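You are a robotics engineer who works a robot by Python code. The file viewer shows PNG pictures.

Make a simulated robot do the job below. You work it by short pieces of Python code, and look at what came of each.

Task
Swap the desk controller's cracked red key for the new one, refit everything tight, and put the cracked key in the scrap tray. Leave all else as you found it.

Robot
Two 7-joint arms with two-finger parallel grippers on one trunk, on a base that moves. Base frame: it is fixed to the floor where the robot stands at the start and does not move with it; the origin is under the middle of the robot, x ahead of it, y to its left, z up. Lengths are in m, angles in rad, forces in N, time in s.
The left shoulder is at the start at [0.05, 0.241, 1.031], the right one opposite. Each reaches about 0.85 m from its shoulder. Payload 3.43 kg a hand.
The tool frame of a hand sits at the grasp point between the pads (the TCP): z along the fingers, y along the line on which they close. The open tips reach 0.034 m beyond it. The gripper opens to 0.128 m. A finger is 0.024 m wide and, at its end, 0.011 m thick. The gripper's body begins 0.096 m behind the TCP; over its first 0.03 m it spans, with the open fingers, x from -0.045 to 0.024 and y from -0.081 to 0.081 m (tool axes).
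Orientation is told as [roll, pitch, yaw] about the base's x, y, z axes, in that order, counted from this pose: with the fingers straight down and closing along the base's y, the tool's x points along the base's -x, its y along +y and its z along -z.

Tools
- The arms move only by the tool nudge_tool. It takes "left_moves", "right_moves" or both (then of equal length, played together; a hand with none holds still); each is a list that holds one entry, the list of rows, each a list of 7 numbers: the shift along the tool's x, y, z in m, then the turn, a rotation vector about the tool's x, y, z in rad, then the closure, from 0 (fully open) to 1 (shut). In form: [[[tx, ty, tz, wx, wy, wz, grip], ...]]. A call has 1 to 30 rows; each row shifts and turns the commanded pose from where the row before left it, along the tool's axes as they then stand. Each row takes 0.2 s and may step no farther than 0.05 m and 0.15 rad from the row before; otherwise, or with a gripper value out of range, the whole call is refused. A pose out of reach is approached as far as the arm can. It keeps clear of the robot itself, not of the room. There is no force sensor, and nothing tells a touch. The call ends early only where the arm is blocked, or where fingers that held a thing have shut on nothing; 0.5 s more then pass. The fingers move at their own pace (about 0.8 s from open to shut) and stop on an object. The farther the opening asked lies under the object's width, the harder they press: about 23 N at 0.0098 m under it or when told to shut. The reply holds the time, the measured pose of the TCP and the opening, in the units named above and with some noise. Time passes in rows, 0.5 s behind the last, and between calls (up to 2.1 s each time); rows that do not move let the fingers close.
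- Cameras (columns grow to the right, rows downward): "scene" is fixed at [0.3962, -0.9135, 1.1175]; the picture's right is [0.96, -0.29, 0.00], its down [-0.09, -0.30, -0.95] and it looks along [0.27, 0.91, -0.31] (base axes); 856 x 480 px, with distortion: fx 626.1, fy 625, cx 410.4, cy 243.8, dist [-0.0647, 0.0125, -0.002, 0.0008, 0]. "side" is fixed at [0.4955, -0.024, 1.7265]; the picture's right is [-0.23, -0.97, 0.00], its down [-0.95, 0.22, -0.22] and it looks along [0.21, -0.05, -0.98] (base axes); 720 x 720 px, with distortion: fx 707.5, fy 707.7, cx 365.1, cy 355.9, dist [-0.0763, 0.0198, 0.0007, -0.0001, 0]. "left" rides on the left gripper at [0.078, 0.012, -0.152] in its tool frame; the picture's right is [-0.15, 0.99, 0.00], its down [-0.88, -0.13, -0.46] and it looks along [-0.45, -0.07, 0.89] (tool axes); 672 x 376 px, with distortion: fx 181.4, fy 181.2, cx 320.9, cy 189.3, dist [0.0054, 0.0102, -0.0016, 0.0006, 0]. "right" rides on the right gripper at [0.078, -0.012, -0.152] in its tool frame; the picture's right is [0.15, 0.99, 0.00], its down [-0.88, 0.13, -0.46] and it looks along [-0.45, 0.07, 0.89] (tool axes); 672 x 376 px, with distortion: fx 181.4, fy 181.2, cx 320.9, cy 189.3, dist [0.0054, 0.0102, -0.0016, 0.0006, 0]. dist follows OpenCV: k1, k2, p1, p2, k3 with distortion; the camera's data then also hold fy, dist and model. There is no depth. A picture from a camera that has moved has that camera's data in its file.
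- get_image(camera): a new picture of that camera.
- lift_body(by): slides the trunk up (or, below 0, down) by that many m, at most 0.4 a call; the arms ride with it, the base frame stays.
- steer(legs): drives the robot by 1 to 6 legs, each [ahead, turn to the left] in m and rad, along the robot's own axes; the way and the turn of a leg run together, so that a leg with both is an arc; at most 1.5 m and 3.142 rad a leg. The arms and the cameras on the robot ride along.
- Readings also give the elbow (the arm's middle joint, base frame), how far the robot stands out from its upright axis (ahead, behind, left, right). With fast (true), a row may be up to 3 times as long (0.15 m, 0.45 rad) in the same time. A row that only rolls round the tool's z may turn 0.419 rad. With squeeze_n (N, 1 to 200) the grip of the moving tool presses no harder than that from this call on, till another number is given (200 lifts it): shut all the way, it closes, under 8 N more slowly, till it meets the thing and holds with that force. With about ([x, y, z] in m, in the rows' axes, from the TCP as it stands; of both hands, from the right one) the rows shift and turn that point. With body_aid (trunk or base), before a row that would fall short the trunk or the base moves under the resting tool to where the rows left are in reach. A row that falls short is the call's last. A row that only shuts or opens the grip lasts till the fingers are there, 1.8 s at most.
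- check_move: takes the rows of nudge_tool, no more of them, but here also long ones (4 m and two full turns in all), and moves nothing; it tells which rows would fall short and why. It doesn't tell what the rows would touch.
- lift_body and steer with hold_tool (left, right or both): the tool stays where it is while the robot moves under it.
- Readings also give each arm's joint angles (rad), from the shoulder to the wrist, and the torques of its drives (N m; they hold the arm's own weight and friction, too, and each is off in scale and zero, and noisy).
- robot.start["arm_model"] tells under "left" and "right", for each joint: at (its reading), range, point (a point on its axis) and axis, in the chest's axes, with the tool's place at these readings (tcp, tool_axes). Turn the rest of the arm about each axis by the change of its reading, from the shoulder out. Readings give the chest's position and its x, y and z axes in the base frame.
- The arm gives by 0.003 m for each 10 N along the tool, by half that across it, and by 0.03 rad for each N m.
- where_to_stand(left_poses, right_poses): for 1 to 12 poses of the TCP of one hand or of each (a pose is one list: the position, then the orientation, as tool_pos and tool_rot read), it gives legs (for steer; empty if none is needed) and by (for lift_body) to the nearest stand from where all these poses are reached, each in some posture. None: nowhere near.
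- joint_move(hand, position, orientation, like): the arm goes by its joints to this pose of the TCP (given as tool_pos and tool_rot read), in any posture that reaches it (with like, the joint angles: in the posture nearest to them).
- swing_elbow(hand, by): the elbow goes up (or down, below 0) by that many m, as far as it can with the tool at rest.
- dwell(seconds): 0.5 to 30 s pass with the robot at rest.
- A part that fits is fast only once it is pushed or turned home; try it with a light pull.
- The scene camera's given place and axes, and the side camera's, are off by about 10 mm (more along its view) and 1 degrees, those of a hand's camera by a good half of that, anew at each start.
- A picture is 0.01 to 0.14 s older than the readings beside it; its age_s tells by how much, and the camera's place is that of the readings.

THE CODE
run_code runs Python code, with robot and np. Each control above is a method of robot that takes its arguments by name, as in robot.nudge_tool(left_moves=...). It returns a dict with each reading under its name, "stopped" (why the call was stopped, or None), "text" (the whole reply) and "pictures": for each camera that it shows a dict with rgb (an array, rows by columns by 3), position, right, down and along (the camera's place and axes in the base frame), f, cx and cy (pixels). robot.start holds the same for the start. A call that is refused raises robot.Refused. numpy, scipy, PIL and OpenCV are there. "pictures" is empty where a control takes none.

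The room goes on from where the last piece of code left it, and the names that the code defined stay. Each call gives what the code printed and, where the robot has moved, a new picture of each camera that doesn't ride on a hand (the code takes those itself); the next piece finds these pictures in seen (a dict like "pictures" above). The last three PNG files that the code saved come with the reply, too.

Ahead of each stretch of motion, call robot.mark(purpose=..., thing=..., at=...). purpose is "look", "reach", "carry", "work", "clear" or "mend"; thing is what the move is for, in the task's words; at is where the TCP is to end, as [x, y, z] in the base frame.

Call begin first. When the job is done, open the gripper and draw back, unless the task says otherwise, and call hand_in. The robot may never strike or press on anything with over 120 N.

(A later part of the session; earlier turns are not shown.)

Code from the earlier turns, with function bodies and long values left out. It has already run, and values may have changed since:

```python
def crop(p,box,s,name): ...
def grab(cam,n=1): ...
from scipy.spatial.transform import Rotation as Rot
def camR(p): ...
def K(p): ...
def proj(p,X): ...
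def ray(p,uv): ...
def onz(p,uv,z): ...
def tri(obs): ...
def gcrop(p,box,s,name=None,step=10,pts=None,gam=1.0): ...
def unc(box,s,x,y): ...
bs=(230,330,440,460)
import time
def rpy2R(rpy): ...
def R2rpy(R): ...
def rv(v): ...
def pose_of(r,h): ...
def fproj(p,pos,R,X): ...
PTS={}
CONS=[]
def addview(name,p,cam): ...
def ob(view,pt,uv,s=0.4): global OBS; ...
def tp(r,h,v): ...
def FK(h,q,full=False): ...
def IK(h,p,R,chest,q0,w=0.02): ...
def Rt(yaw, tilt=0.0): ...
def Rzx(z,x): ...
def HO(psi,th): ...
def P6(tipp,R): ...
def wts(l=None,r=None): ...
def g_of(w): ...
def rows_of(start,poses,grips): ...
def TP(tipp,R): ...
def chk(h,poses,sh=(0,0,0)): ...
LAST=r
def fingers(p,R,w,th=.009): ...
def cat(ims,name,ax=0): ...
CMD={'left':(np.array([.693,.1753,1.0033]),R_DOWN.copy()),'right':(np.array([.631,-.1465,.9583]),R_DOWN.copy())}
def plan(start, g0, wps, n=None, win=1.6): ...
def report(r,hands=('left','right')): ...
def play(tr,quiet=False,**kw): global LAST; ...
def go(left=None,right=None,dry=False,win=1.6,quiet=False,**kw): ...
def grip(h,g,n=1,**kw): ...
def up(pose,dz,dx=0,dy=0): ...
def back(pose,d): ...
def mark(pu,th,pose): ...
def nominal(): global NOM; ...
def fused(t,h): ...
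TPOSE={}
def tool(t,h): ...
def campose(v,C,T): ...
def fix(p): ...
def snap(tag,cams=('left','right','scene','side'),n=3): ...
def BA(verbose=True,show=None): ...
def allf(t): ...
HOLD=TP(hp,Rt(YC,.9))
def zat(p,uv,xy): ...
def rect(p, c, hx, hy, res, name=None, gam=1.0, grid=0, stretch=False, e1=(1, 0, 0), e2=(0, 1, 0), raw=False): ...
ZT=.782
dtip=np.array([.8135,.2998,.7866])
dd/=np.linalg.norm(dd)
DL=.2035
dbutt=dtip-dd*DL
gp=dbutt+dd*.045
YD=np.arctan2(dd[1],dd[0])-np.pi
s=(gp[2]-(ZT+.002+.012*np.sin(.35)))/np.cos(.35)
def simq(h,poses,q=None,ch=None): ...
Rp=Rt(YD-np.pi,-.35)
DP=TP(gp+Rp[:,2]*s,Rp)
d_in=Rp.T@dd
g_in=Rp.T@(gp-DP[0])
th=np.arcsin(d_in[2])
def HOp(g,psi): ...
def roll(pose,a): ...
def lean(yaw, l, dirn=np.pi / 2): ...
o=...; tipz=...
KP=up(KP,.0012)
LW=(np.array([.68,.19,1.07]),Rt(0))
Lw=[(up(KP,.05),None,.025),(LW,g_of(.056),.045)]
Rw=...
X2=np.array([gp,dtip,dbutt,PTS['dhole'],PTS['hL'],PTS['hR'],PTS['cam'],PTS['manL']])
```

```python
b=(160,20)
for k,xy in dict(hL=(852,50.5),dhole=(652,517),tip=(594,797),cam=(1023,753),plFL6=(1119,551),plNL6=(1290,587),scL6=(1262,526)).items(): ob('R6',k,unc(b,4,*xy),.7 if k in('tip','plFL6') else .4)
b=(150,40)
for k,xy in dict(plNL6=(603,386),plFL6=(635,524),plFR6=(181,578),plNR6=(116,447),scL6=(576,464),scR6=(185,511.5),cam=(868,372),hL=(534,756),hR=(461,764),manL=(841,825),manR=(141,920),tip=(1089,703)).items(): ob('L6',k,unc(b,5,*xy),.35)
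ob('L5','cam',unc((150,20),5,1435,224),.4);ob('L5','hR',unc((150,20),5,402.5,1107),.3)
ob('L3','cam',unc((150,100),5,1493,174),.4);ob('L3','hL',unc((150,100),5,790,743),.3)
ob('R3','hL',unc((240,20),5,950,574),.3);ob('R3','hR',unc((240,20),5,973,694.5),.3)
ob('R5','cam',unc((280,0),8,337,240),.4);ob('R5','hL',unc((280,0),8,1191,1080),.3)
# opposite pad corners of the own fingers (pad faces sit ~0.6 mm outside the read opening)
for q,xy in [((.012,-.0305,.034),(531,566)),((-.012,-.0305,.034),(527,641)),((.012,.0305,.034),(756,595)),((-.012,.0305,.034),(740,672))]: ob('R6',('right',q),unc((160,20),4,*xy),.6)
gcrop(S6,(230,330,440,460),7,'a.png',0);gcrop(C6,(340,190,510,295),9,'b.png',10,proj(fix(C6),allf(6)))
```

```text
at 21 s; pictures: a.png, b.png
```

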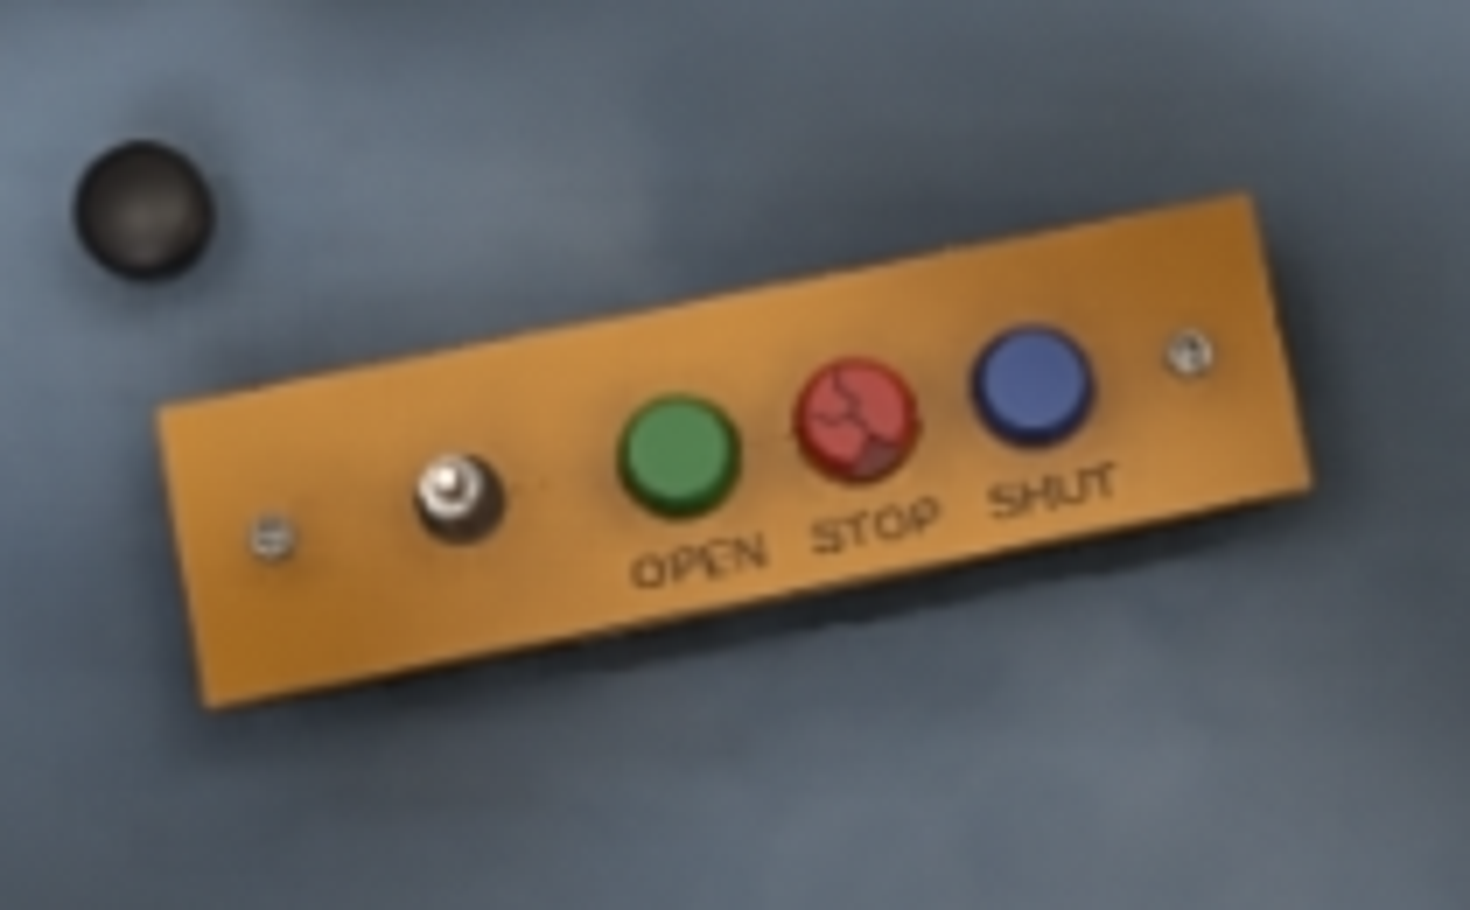

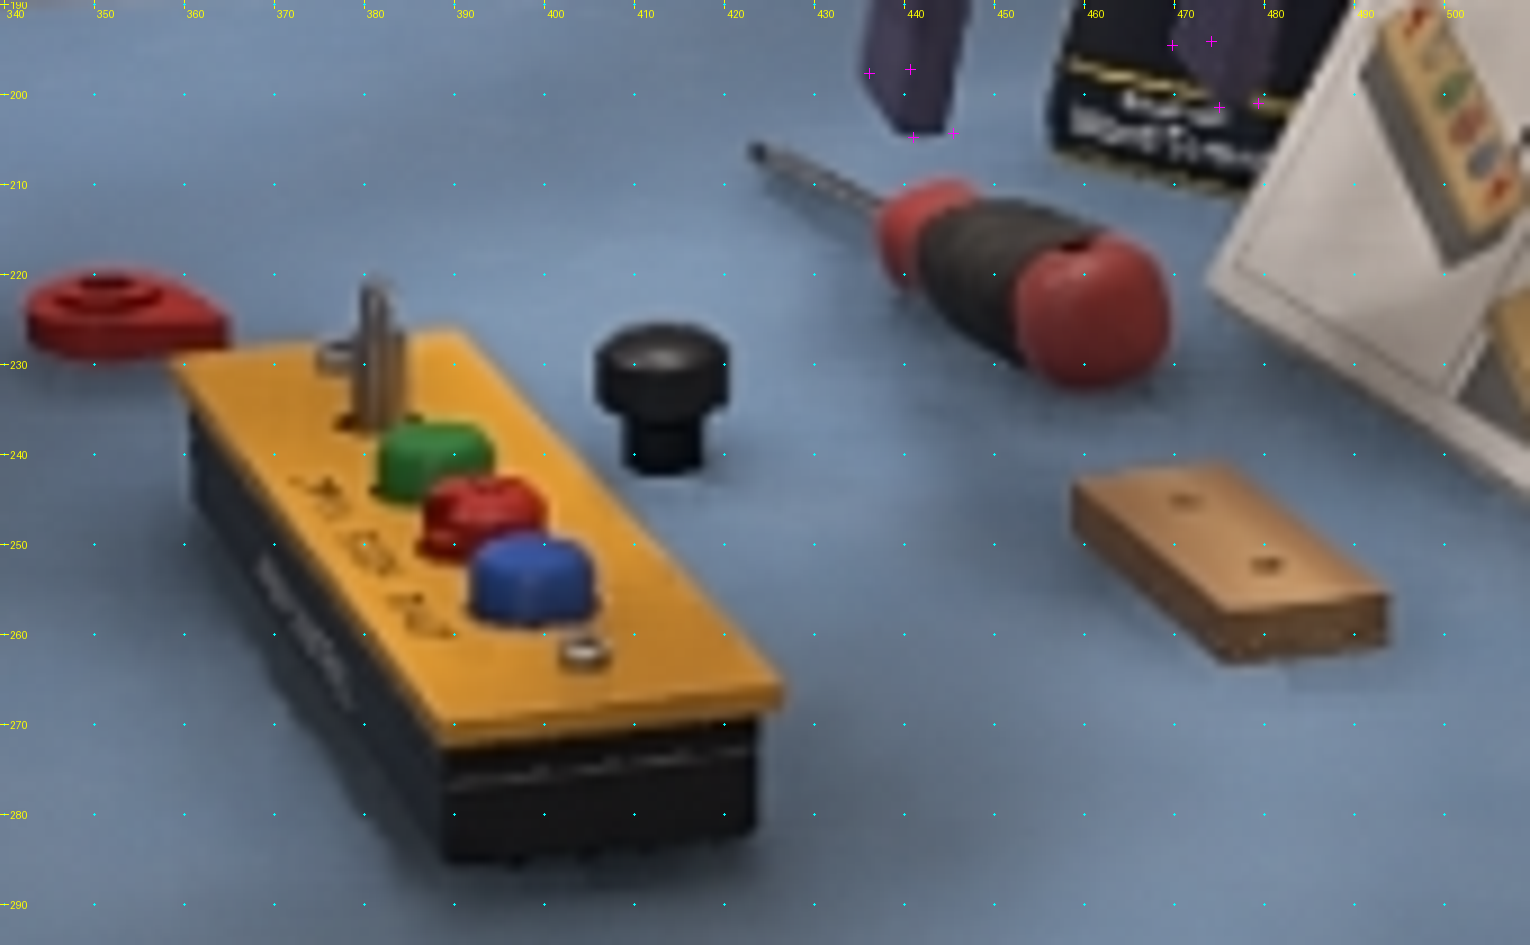

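```python
for k,xy in dict(plNL6=(205,709),plFL6=(156,409),plFR6=(1249,191),plNR6=(1312,486),scL6=(271,536),scR6=(1189,352.5)).items(): ob('S6',k,unc(bs,7,*xy),.3)
for k,xy in dict(plNL6=(165,356),plFL6=(459,328),plFR6=(786,679),plNR6=(436,723),scR6=(583,649)).items(): ob('C6',k,unc((340,190),9,*xy),.4)
ob('C6',('right',(.012,.0305,.034)),(444.5,204.5),.5)
CONS.append(lambda Q:np.array([Q[k+'6'][2]-Q[k][2] for k in('plNL','plFL','plFR','plNR','scL','scR')])/.0002)
t=time.time();BA();print(time.time()-t)
for k in TPOSE: print(k,((TPOSE[k][0]-fused(*k)[0])*1000).round(1),Rot.from_matrix(TPOSE[k][1]@fused(*k)[1].T).as_rotvec())
```

```text
C0 0.29 ; C1 0.24 ; C2 0.40 ; C6 0.19 ; L0 0.48 ; L1 0.23 ; L2 0.29 ; L3 0.13 ; L5 0.11 ; L6 0.14 ; R0 0.80 ; R1 0.22 ; R2 0.53 [(('left', (-0.0115, -0.031, 0.034)), [0.0, -2.6])]; R3 0.11 ; R5 0.05 ; R6 0.37 ; S0 0.37 ; S1 0.36 ; S2 0.16 ; S6 0.07 ; 
scene [ 0.0004 -0.0026 -0.0121  0.0015 -0.0164 -0.0151] +- [0.0014 0.0012 0.0015 0.0012 0.0014 0.0015]
side [-0.0022  0.0068 -0.0079 -0.0023  0.0093  0.0004] +- [0.0024 0.0024 0.0012 0.0026 0.0026 0.0013]
left [ 0.0075 -0.0033  0.0001  0.0062 -0.0007 -0.007 ] +- [0.0005 0.0005 0.0005 0.0016 0.0014 0.0013]
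right [ 0.0012 -0.0009  0.0007  0.0111 -0.0025 -0.0117] +- [0.0004 0.0004 0.0005 0.0016 0.0016 0.0015]
blue [ 0.6479 -0.0656  0.82  ] +- [0.4 0.4 0.6]
cam [0.639  0.2106 0.794 ] +- [0.3 0.5 0.5]
dhole [0.8215 0.1124 0.8111] +- [0.4 0.5 0.6]
green [0.6502 0.0021 0.82  ] +- [0.4 0.4 0.6]
hL [0.8008 0.0071 0.7906] +- [0.3 0.3 0.4]
hR [ 0.7995 -0.033   0.7906] +- [0.4 0.4 0.4]
knob [0.6517 0.0437 0.854 ] +- [0.8 0.9 1.3]
manL [0.871  0.1607 0.7854] +- [0.7 0.7 0.7]
manR [ 0.8741 -0.2589  0.7855] +- [0.8 0.8 0.7]
manTL [1.0219 0.1628 1.0443] +- [1.7 1.2 1.9]
new [ 0.9836 -0.388   0.8056] +- [1.2 0.9 1.1]
plFL [0.683  0.0971 0.8106] +- [0.4 0.4 0.4]
plFL6 [0.6842 0.0974 0.8106] +- [0.4 0.4 0.4]
plFR [ 0.6758 -0.1148  0.8107] +- [0.4 0.4 0.4]
plFR6 [ 0.6779 -0.1143  0.8107] +- [0.4 0.5 0.4]
plNL [0.6249 0.0992 0.8106] +- [0.3 0.4 0.4]
plNL6 [0.6261 0.0994 0.8105] +- [0.4 0.4 0.4]
plNR [ 0.6177 -0.1128  0.8105] +- [0.3 0.4 0.4]
plNR6 [ 0.6198 -0.1124  0.8105] +- [0.4 0.4 0.4]
scL [0.6532 0.08   0.8137] +- [0.4 0.4 0.4]
scL6 [0.6547 0.0803 0.8137] +- [0.4 0.4 0.4]
scR [ 0.6473 -0.0956  0.8137] +- [0.3 0.4 0.4]
scR6 [ 0.6495 -0.0955  0.8137] +- [0.4 0.4 0.4]
scrapFR [ 0.7157 -0.4607  0.7968] +- [1.3 1.5 1.1]
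scrapNL [ 0.61   -0.3281  0.7968] +- [1.2 1.4 1.1]
tNL [0.5202 0.5452 0.7791] +- [1.6 2.7 2.1]
tNR [ 0.4837 -0.5492  0.7791] +- [2.2 3.8 2.1]
tip [0.8156 0.3018 0.7857] +- [0.7 0.9 0.9]
2.0236518383026123
('0', 'left') [0.2 0.  0.2] [ 0.0002 -0.0005  0.0002]
('0', 'right') [-0.1 -0.1  0. ] [-0.0003  0.0001  0.    ]
('1', 'left') [0.3 0.1 0.2] [-0.0001 -0.0002  0.0004]
('1', 'right') [0.3 0.3 0.1] [ 0.0003 -0.0004 -0.0003]
('2', 'left') [-0.1  0.1 -0.3] [ 0.0003 -0.     -0.0002]
('2', 'right') [ 0.4  0.1 -0.2] [ 0.0001 -0.0003 -0.    ]
('3', 'left') [0.2 0.1 0.1] [ 0.0001 -0.0001 -0.0001]
('3', 'right') [-0.2  0.1 -0.1] [-0.0001  0.0002  0.0002]
('5', 'left') [-0.  -0.2 -0.2] [-0.0001 -0.     -0.    ]
('5', 'right') [0. 0. 0.] [-0. -0. -0.]
('6', 'left') [-0.4 -0.3  0. ] [-0.0005  0.0007 -0.0004]
('6', 'right') [-0.5 -0.2  0.2] [-0.0002  0.0005  0.0001]
at 21 s; pictures: none, as the robot has not moved
```

```python
ZT=.7813
sh=np.array([.0016,.001,-.0003]);DP=(DP[0]+sh,DP[1]);gp=gp+sh;dtip=dtip+sh;dbutt=dbutt+sh
go(None,[(DP,g_of(.052),.02)])
grip('right',1.)
snap(7,('right','scene','left'));DPread=LAST
H=HOp((.735,.045,.975),1.55)
Rm=lean(-3.1,.75)
Rw=[(up(DP,.045,-.005),None,.02),((np.array([.77,.09,.92])-Rm@g_in,Rm),None,.04,.145),(H,None,.04,.145)]
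tr=go(None,Rw,dry=True)
o=simq('right',tr['right'][0]);print(np.c_[[(p+R@(g_in+d_in*(DL-.045))) for p,R in tr['right'][0]],[x[0] for x in o]][::2].round(3))
gcrop(R7,(240,100,400,260),7,'a.png',20,None,.8);gcrop(C7,(410,170,500,250),10,'b.png',10)
```

```text
t 22.4 stopped: None chest z 1.1419
  right [0.823  0.135  0.8176] err mm [ 0.   0.6 -2.2] rot [-0.     0.008  0.003] open 0.0514 
     q [1.34, -0.157, -1.515, 0.766, -1.555, 1.211, 2.393] tau [16.29, -1.65, 4.52, 0.54, -0.13, -0.31, 0.29]
t 23.0 stopped: None chest z 1.1419
  right [0.823  0.1338 0.8176] err mm [ 0.  -0.6 -2.2] rot [-0.003 -0.001  0.005] open 0.0327 
     q [1.342, -0.148, -1.518, 0.785, -1.562, 1.206, 2.405] tau [15.61, -2.18, 4.7, -0.09, 0.05, -0.09, 0.2]
26 rows: every row is in reach
[[ 0.814  0.301  0.793  1.354 -0.145 -1.512  0.796 -1.557  1.216  2.416]
 [ 0.807  0.3    0.828  1.408 -0.105 -1.492  0.893 -1.546  1.255  2.458]
 [ 0.769  0.287  0.849  1.415  0.014 -1.484  1.106 -1.579  1.202  2.324]
 [ 0.727  0.263  0.863  1.407  0.126 -1.468  1.282 -1.604  1.14   2.114]
 [ 0.689  0.233  0.871  1.39   0.224 -1.442  1.412 -1.605  1.086  1.861]
 [ 0.658  0.197  0.874  1.364  0.307 -1.404  1.501 -1.574  1.05   1.565]
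 [ 0.635  0.156  0.872  1.332  0.374 -1.353  1.555 -1.513  1.038  1.234]
 [ 0.626  0.12   0.862  1.299  0.435 -1.307  1.614 -1.478  1.023  0.93 ]
 [ 0.634  0.094  0.842  1.259  0.512 -1.279  1.718 -1.512  0.951  0.684]
 [ 0.651  0.073  0.825  1.207  0.582 -1.241  1.794 -1.51   0.885  0.394]
 [ 0.675  0.057  0.814  1.143  0.638 -1.188  1.841 -1.463  0.838  0.056]
 [ 0.703  0.048  0.811  1.069  0.676 -1.115  1.858 -1.376  0.827 -0.323]
 [ 0.73   0.045  0.815  0.997  0.691 -1.032  1.852 -1.279  0.859 -0.69 ]]
at 23 s; pictures: scene, side, a.png, b.png
```

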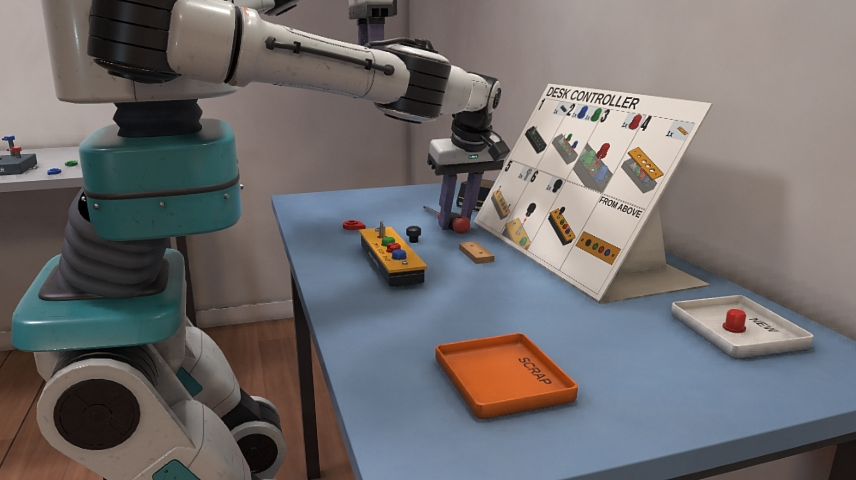

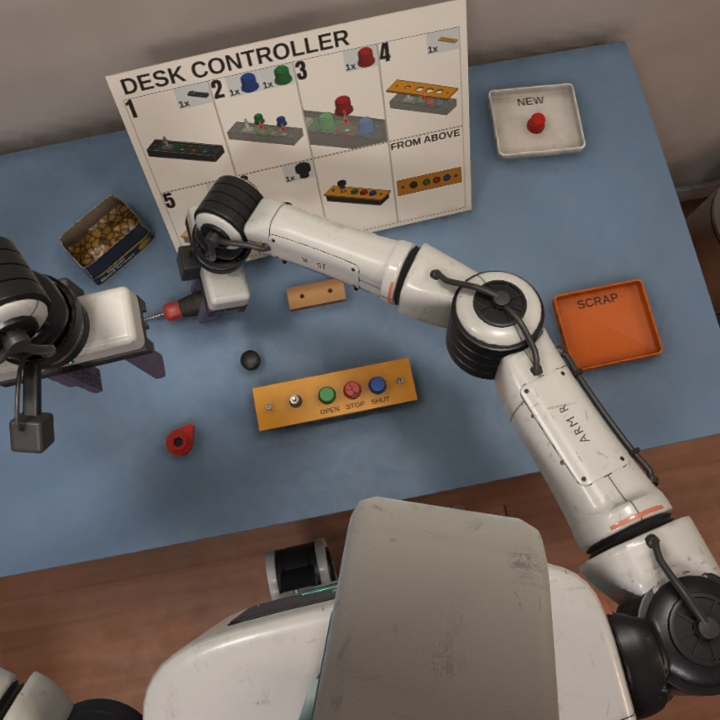

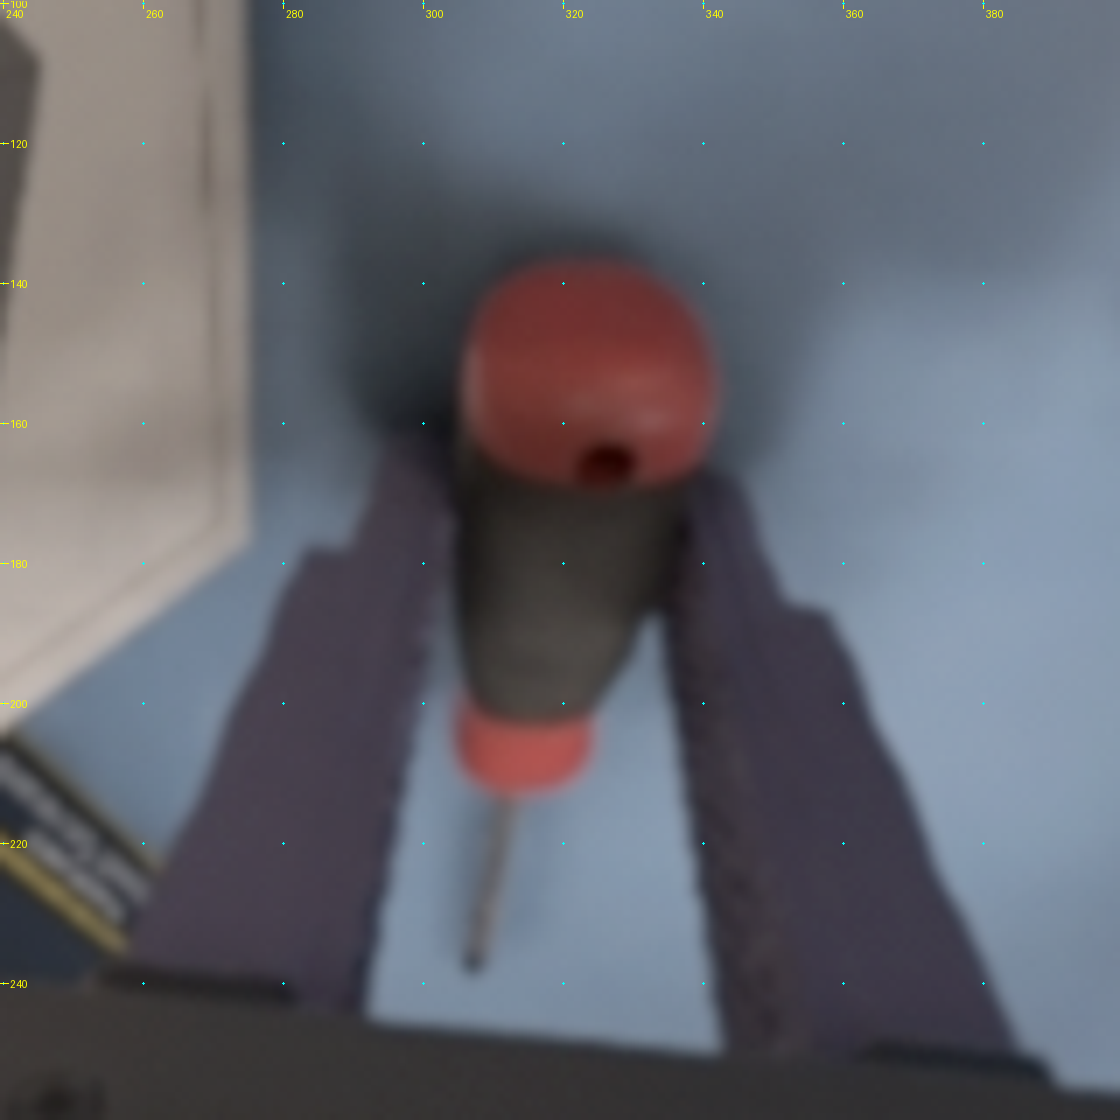

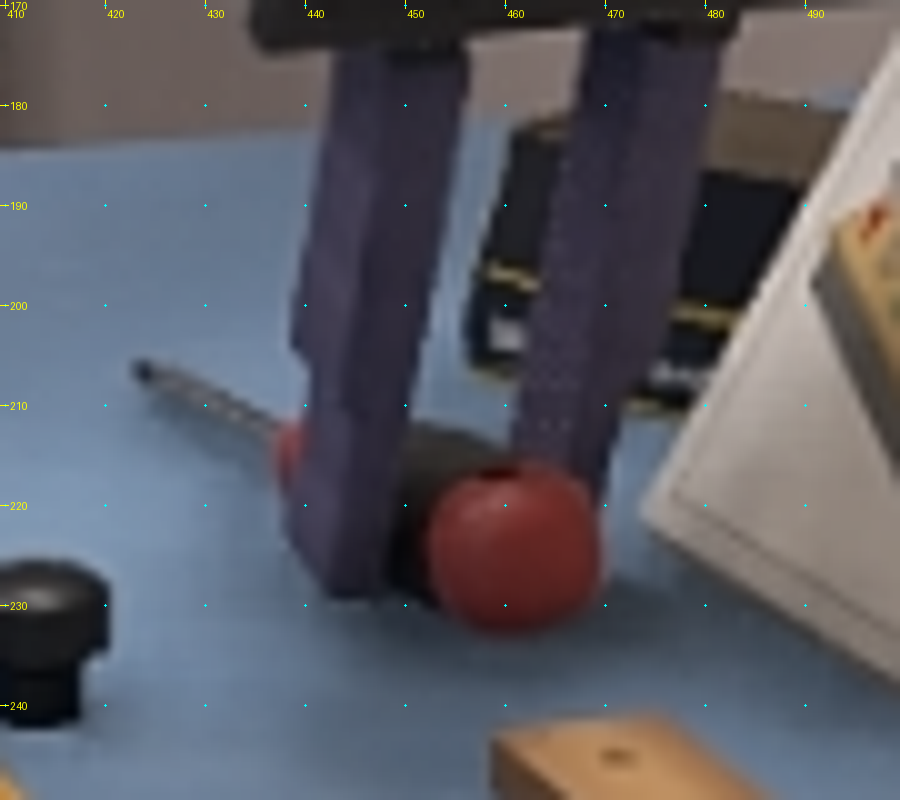

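```python
pr,Rr=tool(7,'right');g_in=Rr.T@(gp-pr);g_in[1]=0;print(g_in)
HG=np.array([.745,.045,.985]);H=HOp(HG,1.55)
Rw=[(up(DP,.045,-.005),None,.02),((np.array([.79,.085,.975])-Rm@g_in,Rm),None,.04,.145),(H,None,.04,.145)]
tr=go(None,Rw,dry=True)
print(np.array([(p+R@(g_in+d_in*(DL-.045))) for p,R in tr['right'][0]])[-12:].round(3))
mark('carry','screwdriver',H)
go(None,Rw);report(LAST,['left'])
snap(8)
pr,Rr=tool(8,'right');X2=np.array([pr+Rr@(g_in+d_in*s_) for s_ in(-.045,0,.058,DL-.045)]);print(X2)
gcrop(L8,(60,120,380,300),5,'a.png',20,proj(fix(L8),X2));
cat([gcrop(R8,(260,110,380,260),7,None,20,proj(fix(R8),X2),.8),gcrop(S8,(220,250,340,400),6,None,20,proj(fix(S8),X2),.8)],'b.png')
gcrop(C8,(380,60,490,250),7,'c.png',10,proj(fix(C8),X2))
```

```text
[-0.0014  0.      0.023 ]
26 rows: every row is in reach
[[0.645 0.115 0.914]
 [0.647 0.102 0.899]
 [0.652 0.09  0.885]
 [0.658 0.079 0.872]
 [0.667 0.07  0.86 ]
 [0.677 0.062 0.85 ]
 [0.689 0.055 0.841]
 [0.701 0.05  0.834]
 [0.715 0.047 0.83 ]
 [0.729 0.045 0.827]
 [0.741 0.045 0.826]
 [0.745 0.045 0.826]]
t 28.6 stopped: None chest z 1.1419
  right [0.7458 0.0253 0.9944] err mm [ 1.2  0.8 -1.1] rot [ 0.005 -0.001  0.004] open 0.0327 
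     q [0.981, 0.651, -0.967, 1.806, -1.276, 0.92, -0.75] tau [12.72, -0.11, 6.77, 1.43, 0.45, -0.89, 0.25]
t 28.6 stopped: None chest z 1.1419
  left [0.681  0.1914 1.0676] err mm [ 1.   1.4 -2.4] rot [-0.002 -0.002  0.003] open 0.0544 
     q [1.946, 0.808, -1.489, 1.929, -1.196, 1.801, -1.965] tau [16.38, -2.43, 6.9, -1.48, 0.04, 0.07, 0.06]
[[0.7468 0.0461 1.0294]
 [0.7468 0.0463 0.9844]
 [0.7469 0.0466 0.9264]
 [0.747  0.0472 0.8259]]
at 29 s; pictures: scene, side, a.png, b.png, c.png
```

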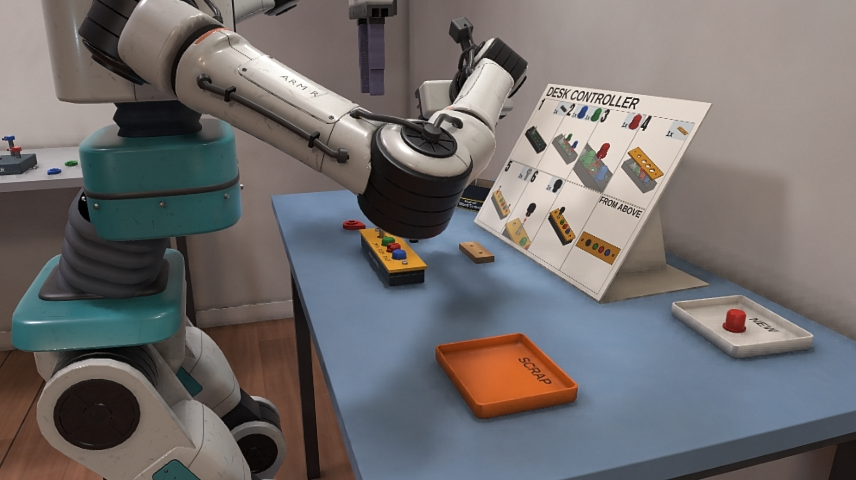

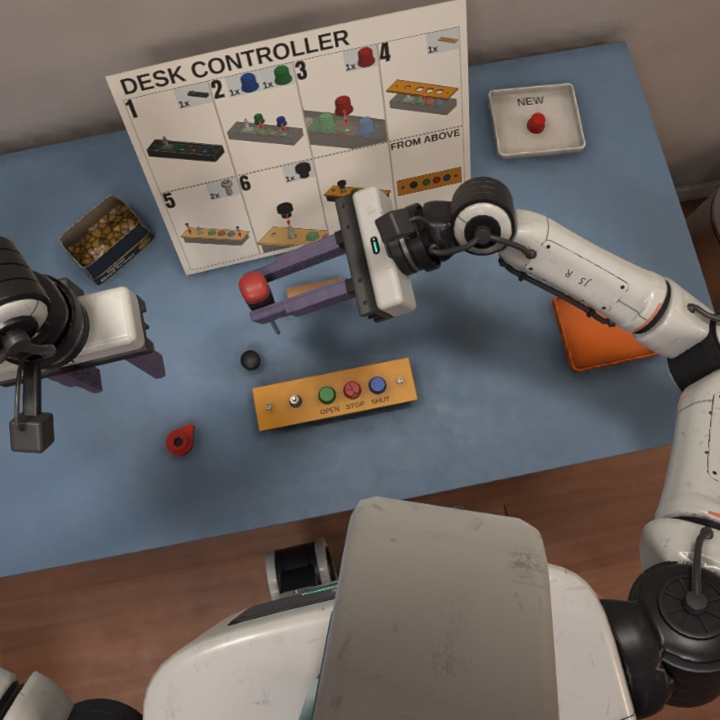

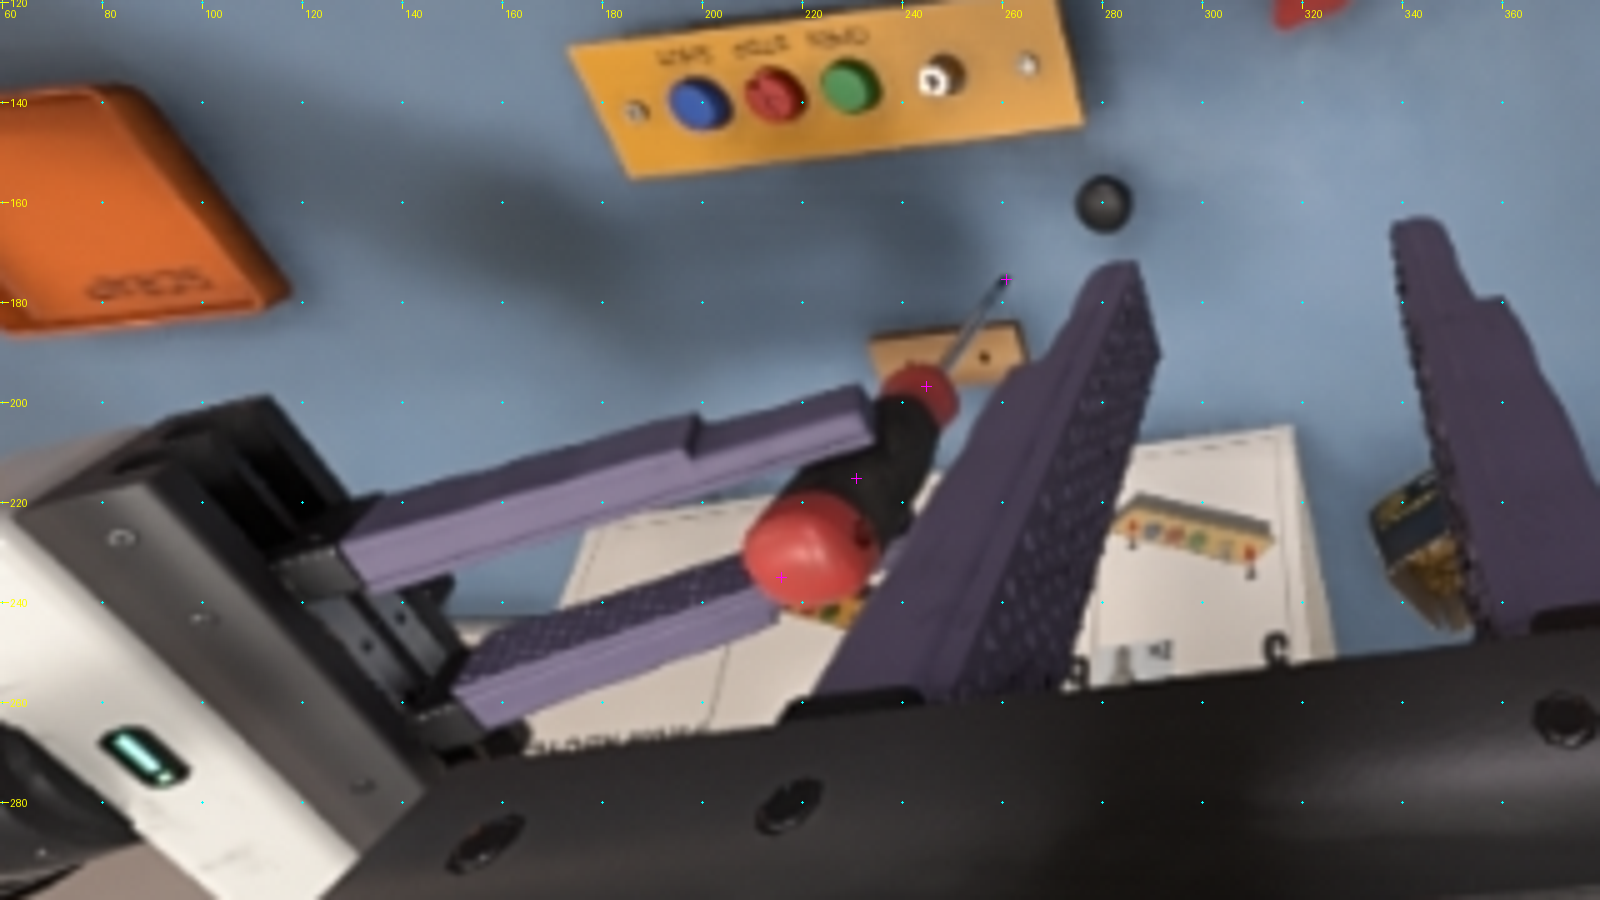

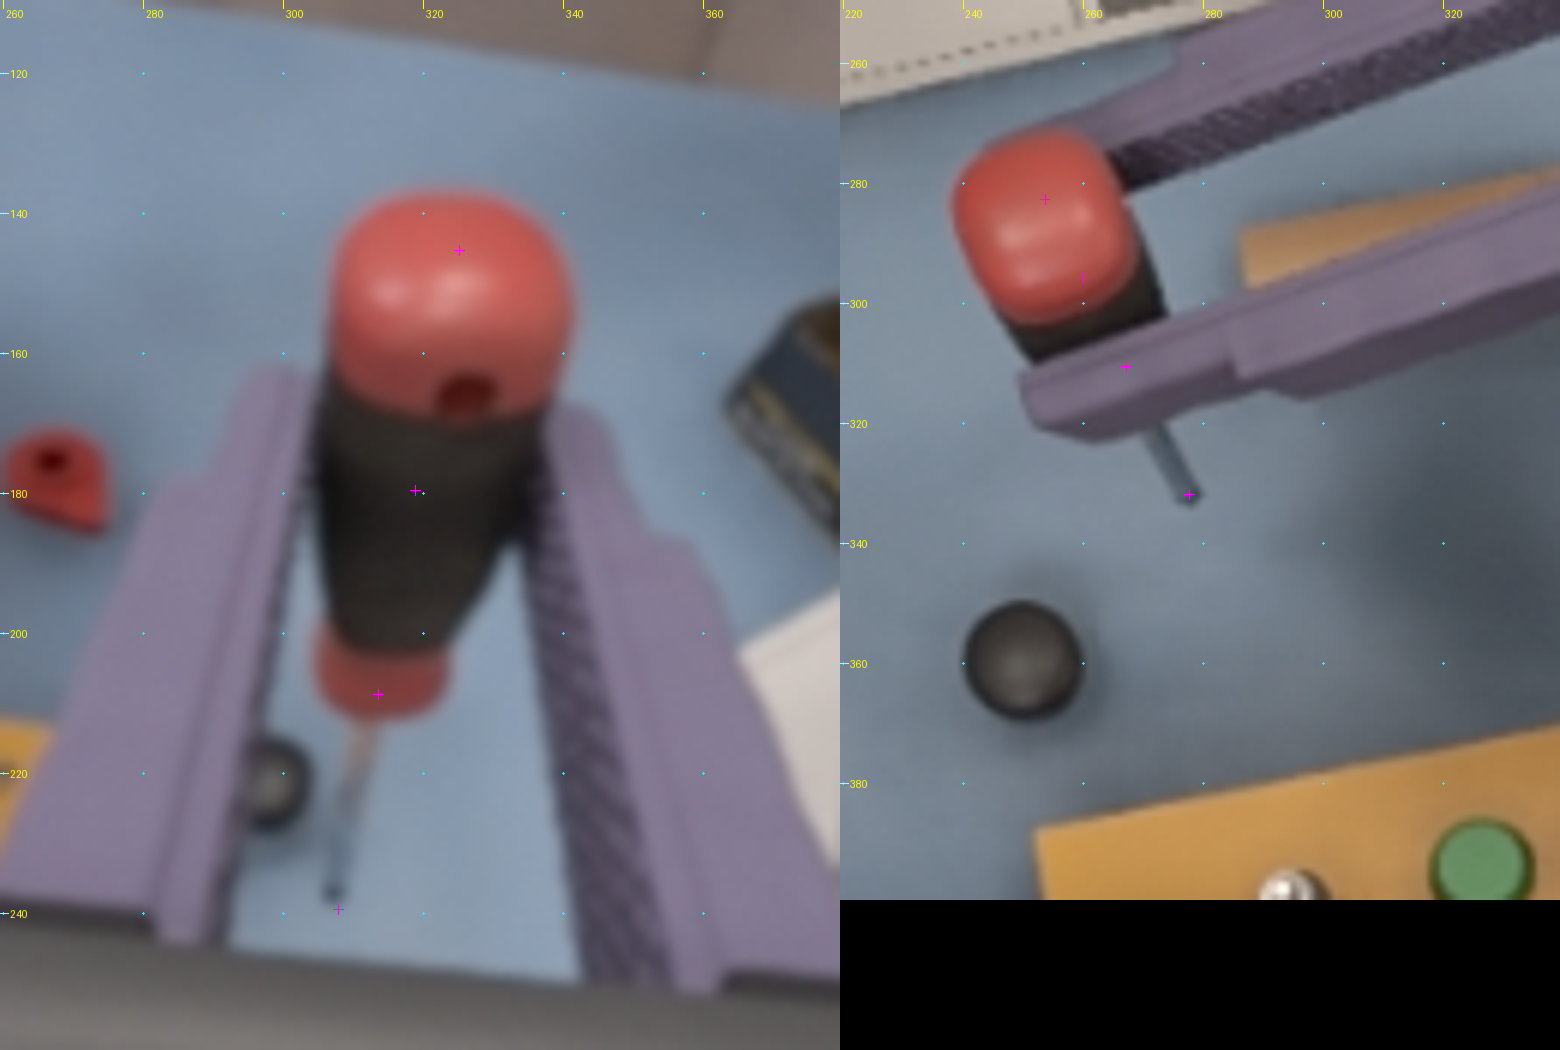

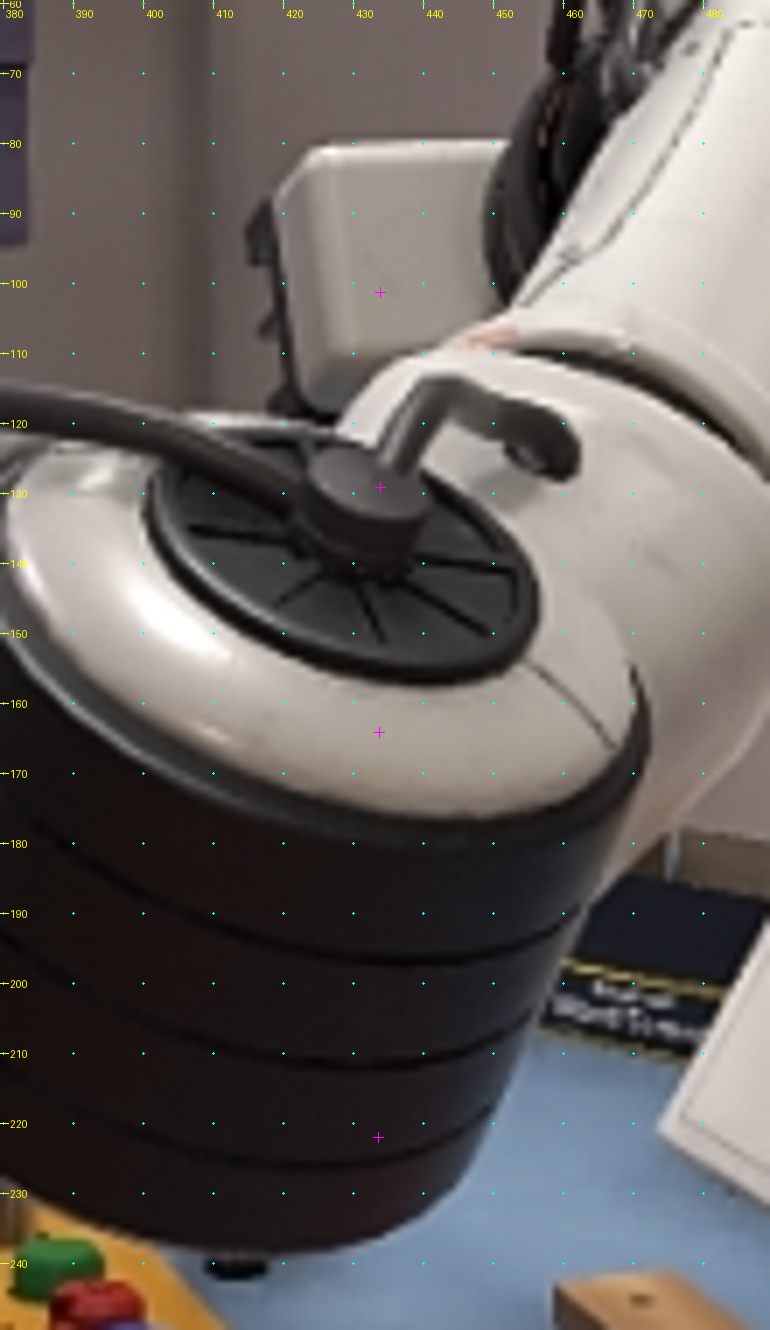

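```python
LH=(np.array([.7462,.0465,1.002]),Rt(-.017))
Lw=[(up(LH,.088,-.01,-.03),None,.04),(up(LH,.08),None,.025),(up(LH,.056),None,.015)]
go(Lw+[(LH,None,.02)],dry=True)
mark('reach','screwdriver',LH)
go(Lw)
snap(9,('left','right'))
print(tool(9,'left')[0],tool(9,'right')[0])
gcrop(L9,(200,100,400,280),7,'a.png',20,proj(fix(L9),X2));gcrop(R9,(240,40,400,260),6,'b.png',20,proj(fix(R9),X2),.8)
```

```text
12 rows: every row is in reach
t 30.9 stopped: None chest z 1.1421
  left [0.7495 0.046  1.0583] err mm [ 3.3 -0.5  0.3] rot [-0.001  0.    -0.   ] open 0.0544 
     q [1.904, 0.305, -1.539, 1.48, -1.265, 1.728, -1.953] tau [20.38, 0.67, 7.54, -1.08, 0.02, 0.03, 0.02]
[0.749  0.0465 1.0587] [0.7467 0.0258 0.9948]
at 31 s; pictures: scene, side, a.png, b.png
```

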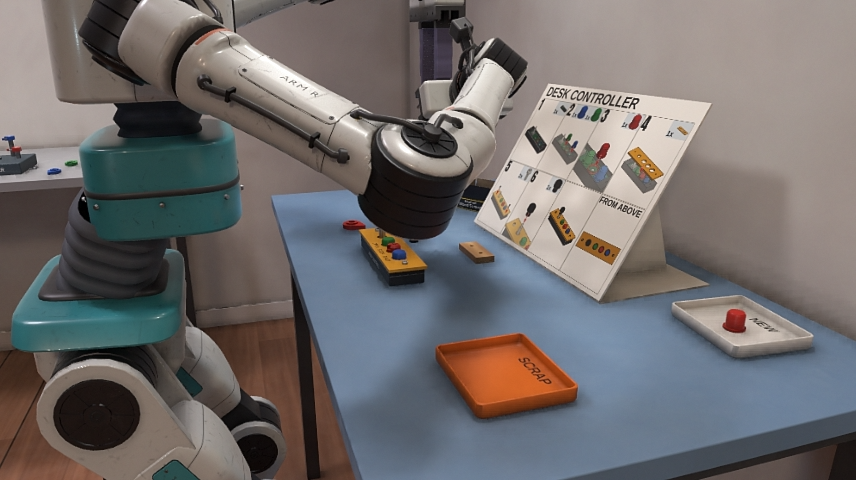

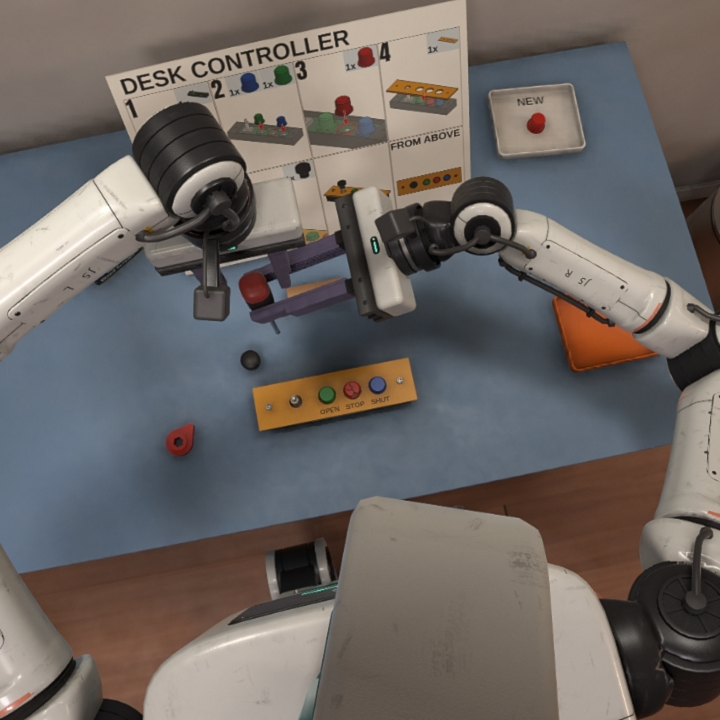

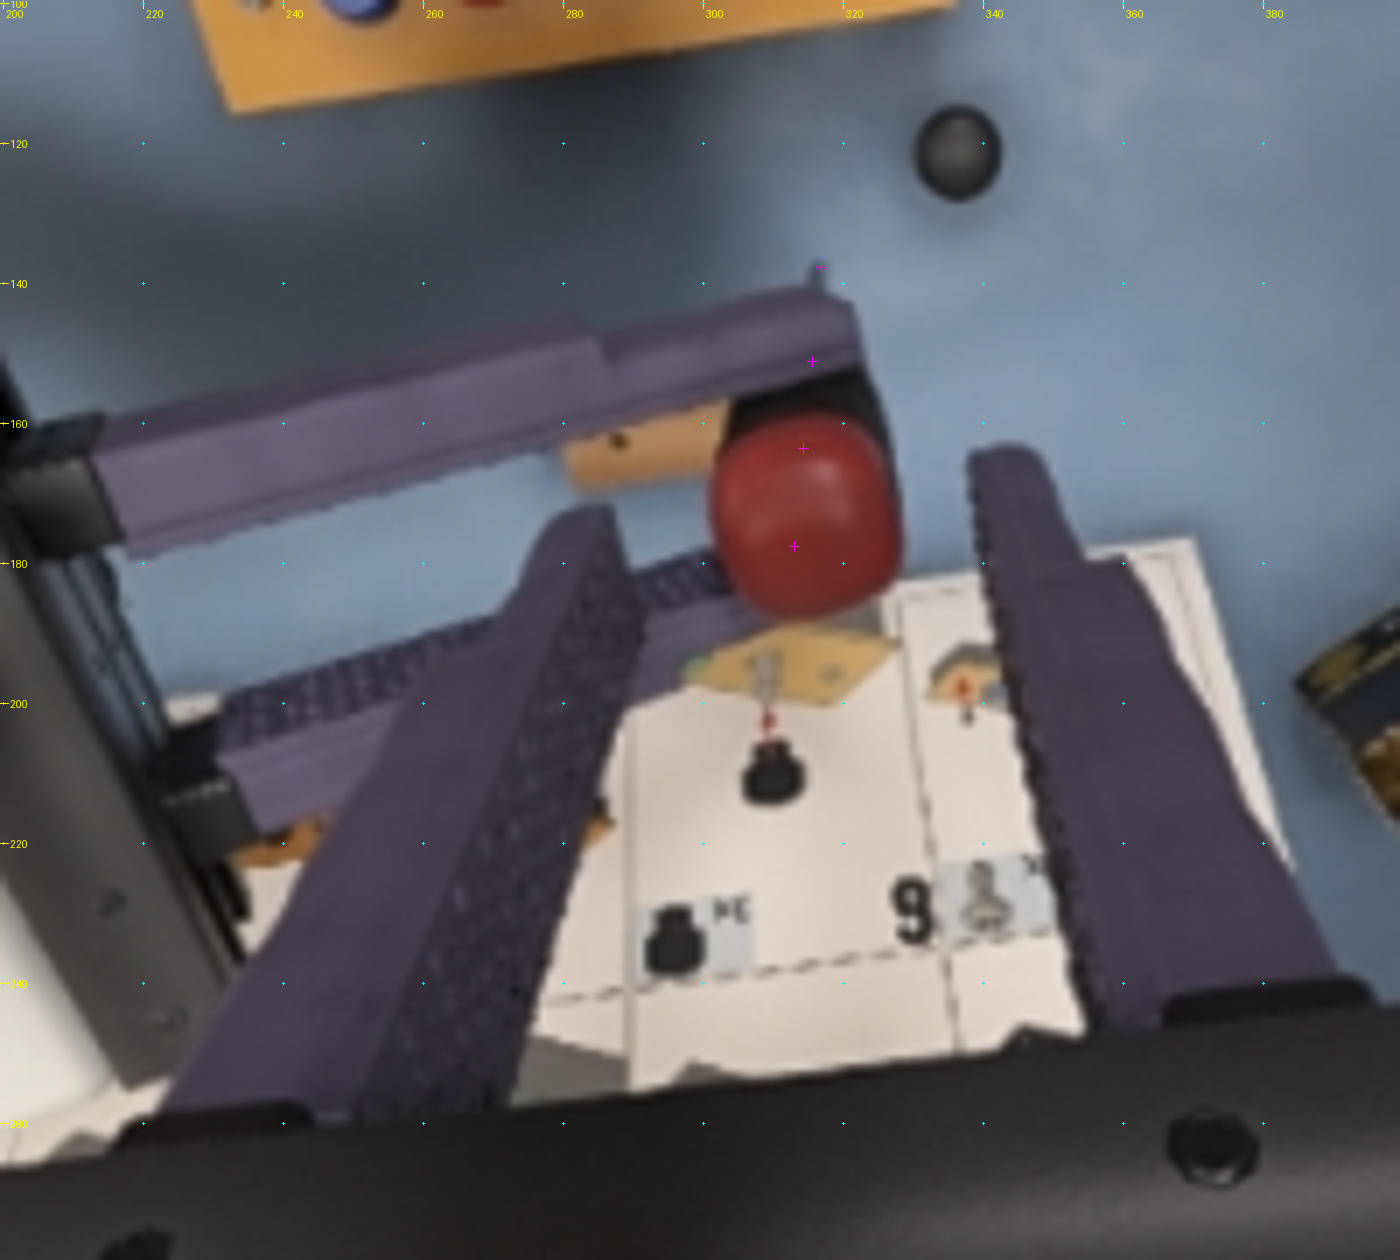

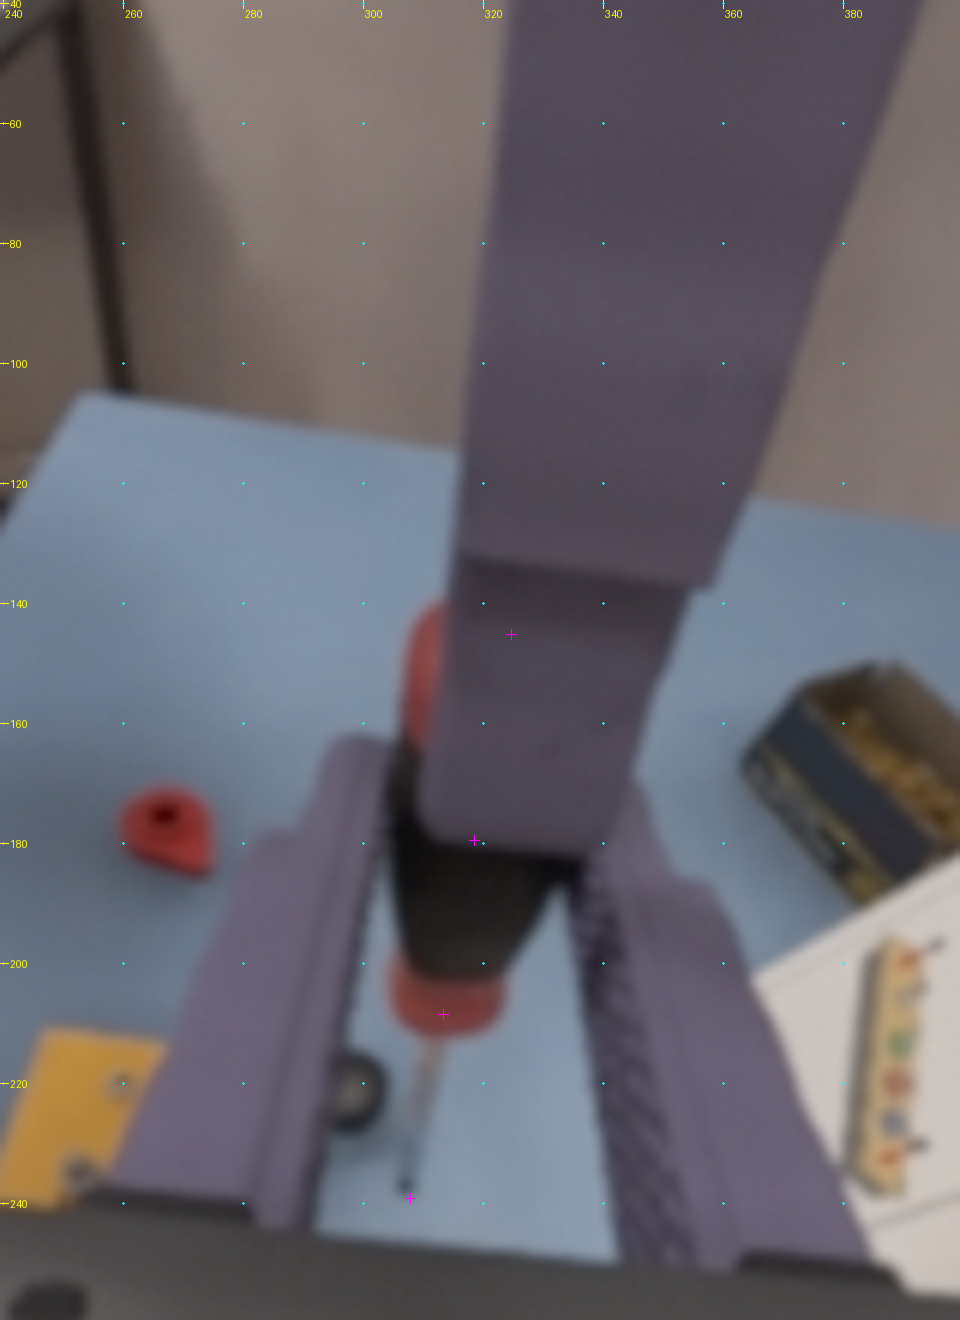

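```python
LH2=up(LH,0,-.0019,.0005)
go([(LH2,g_of(.046),.015)])
snap(10,('left','right'))
print(tool(10,'left')[0],tool(10,'right')[0])
gcrop(L10,(200,100,400,280),7,'a.png',20,proj(fix(L10),X2));gcrop(R10,(240,40,400,260),6,'b.png',20,proj(fix(R10),X2),.8)
```

```text
t 32.6 stopped: None chest z 1.1421
  left [0.7459 0.0472 1.0001] err mm [ 1.6  0.2 -1.9] rot [ 0.001 -0.002  0.002] open 0.0462 
     q [1.813, 0.333, -1.587, 1.573, -1.346, 1.634, -1.911] tau [20.16, 0.13, 7.6, -0.99, -0.06, -0.04, -0.02]
[0.7455 0.047  1.0003] [0.7466 0.0258 0.9949]
at 33 s; pictures: scene, side, a.png, b.png
```

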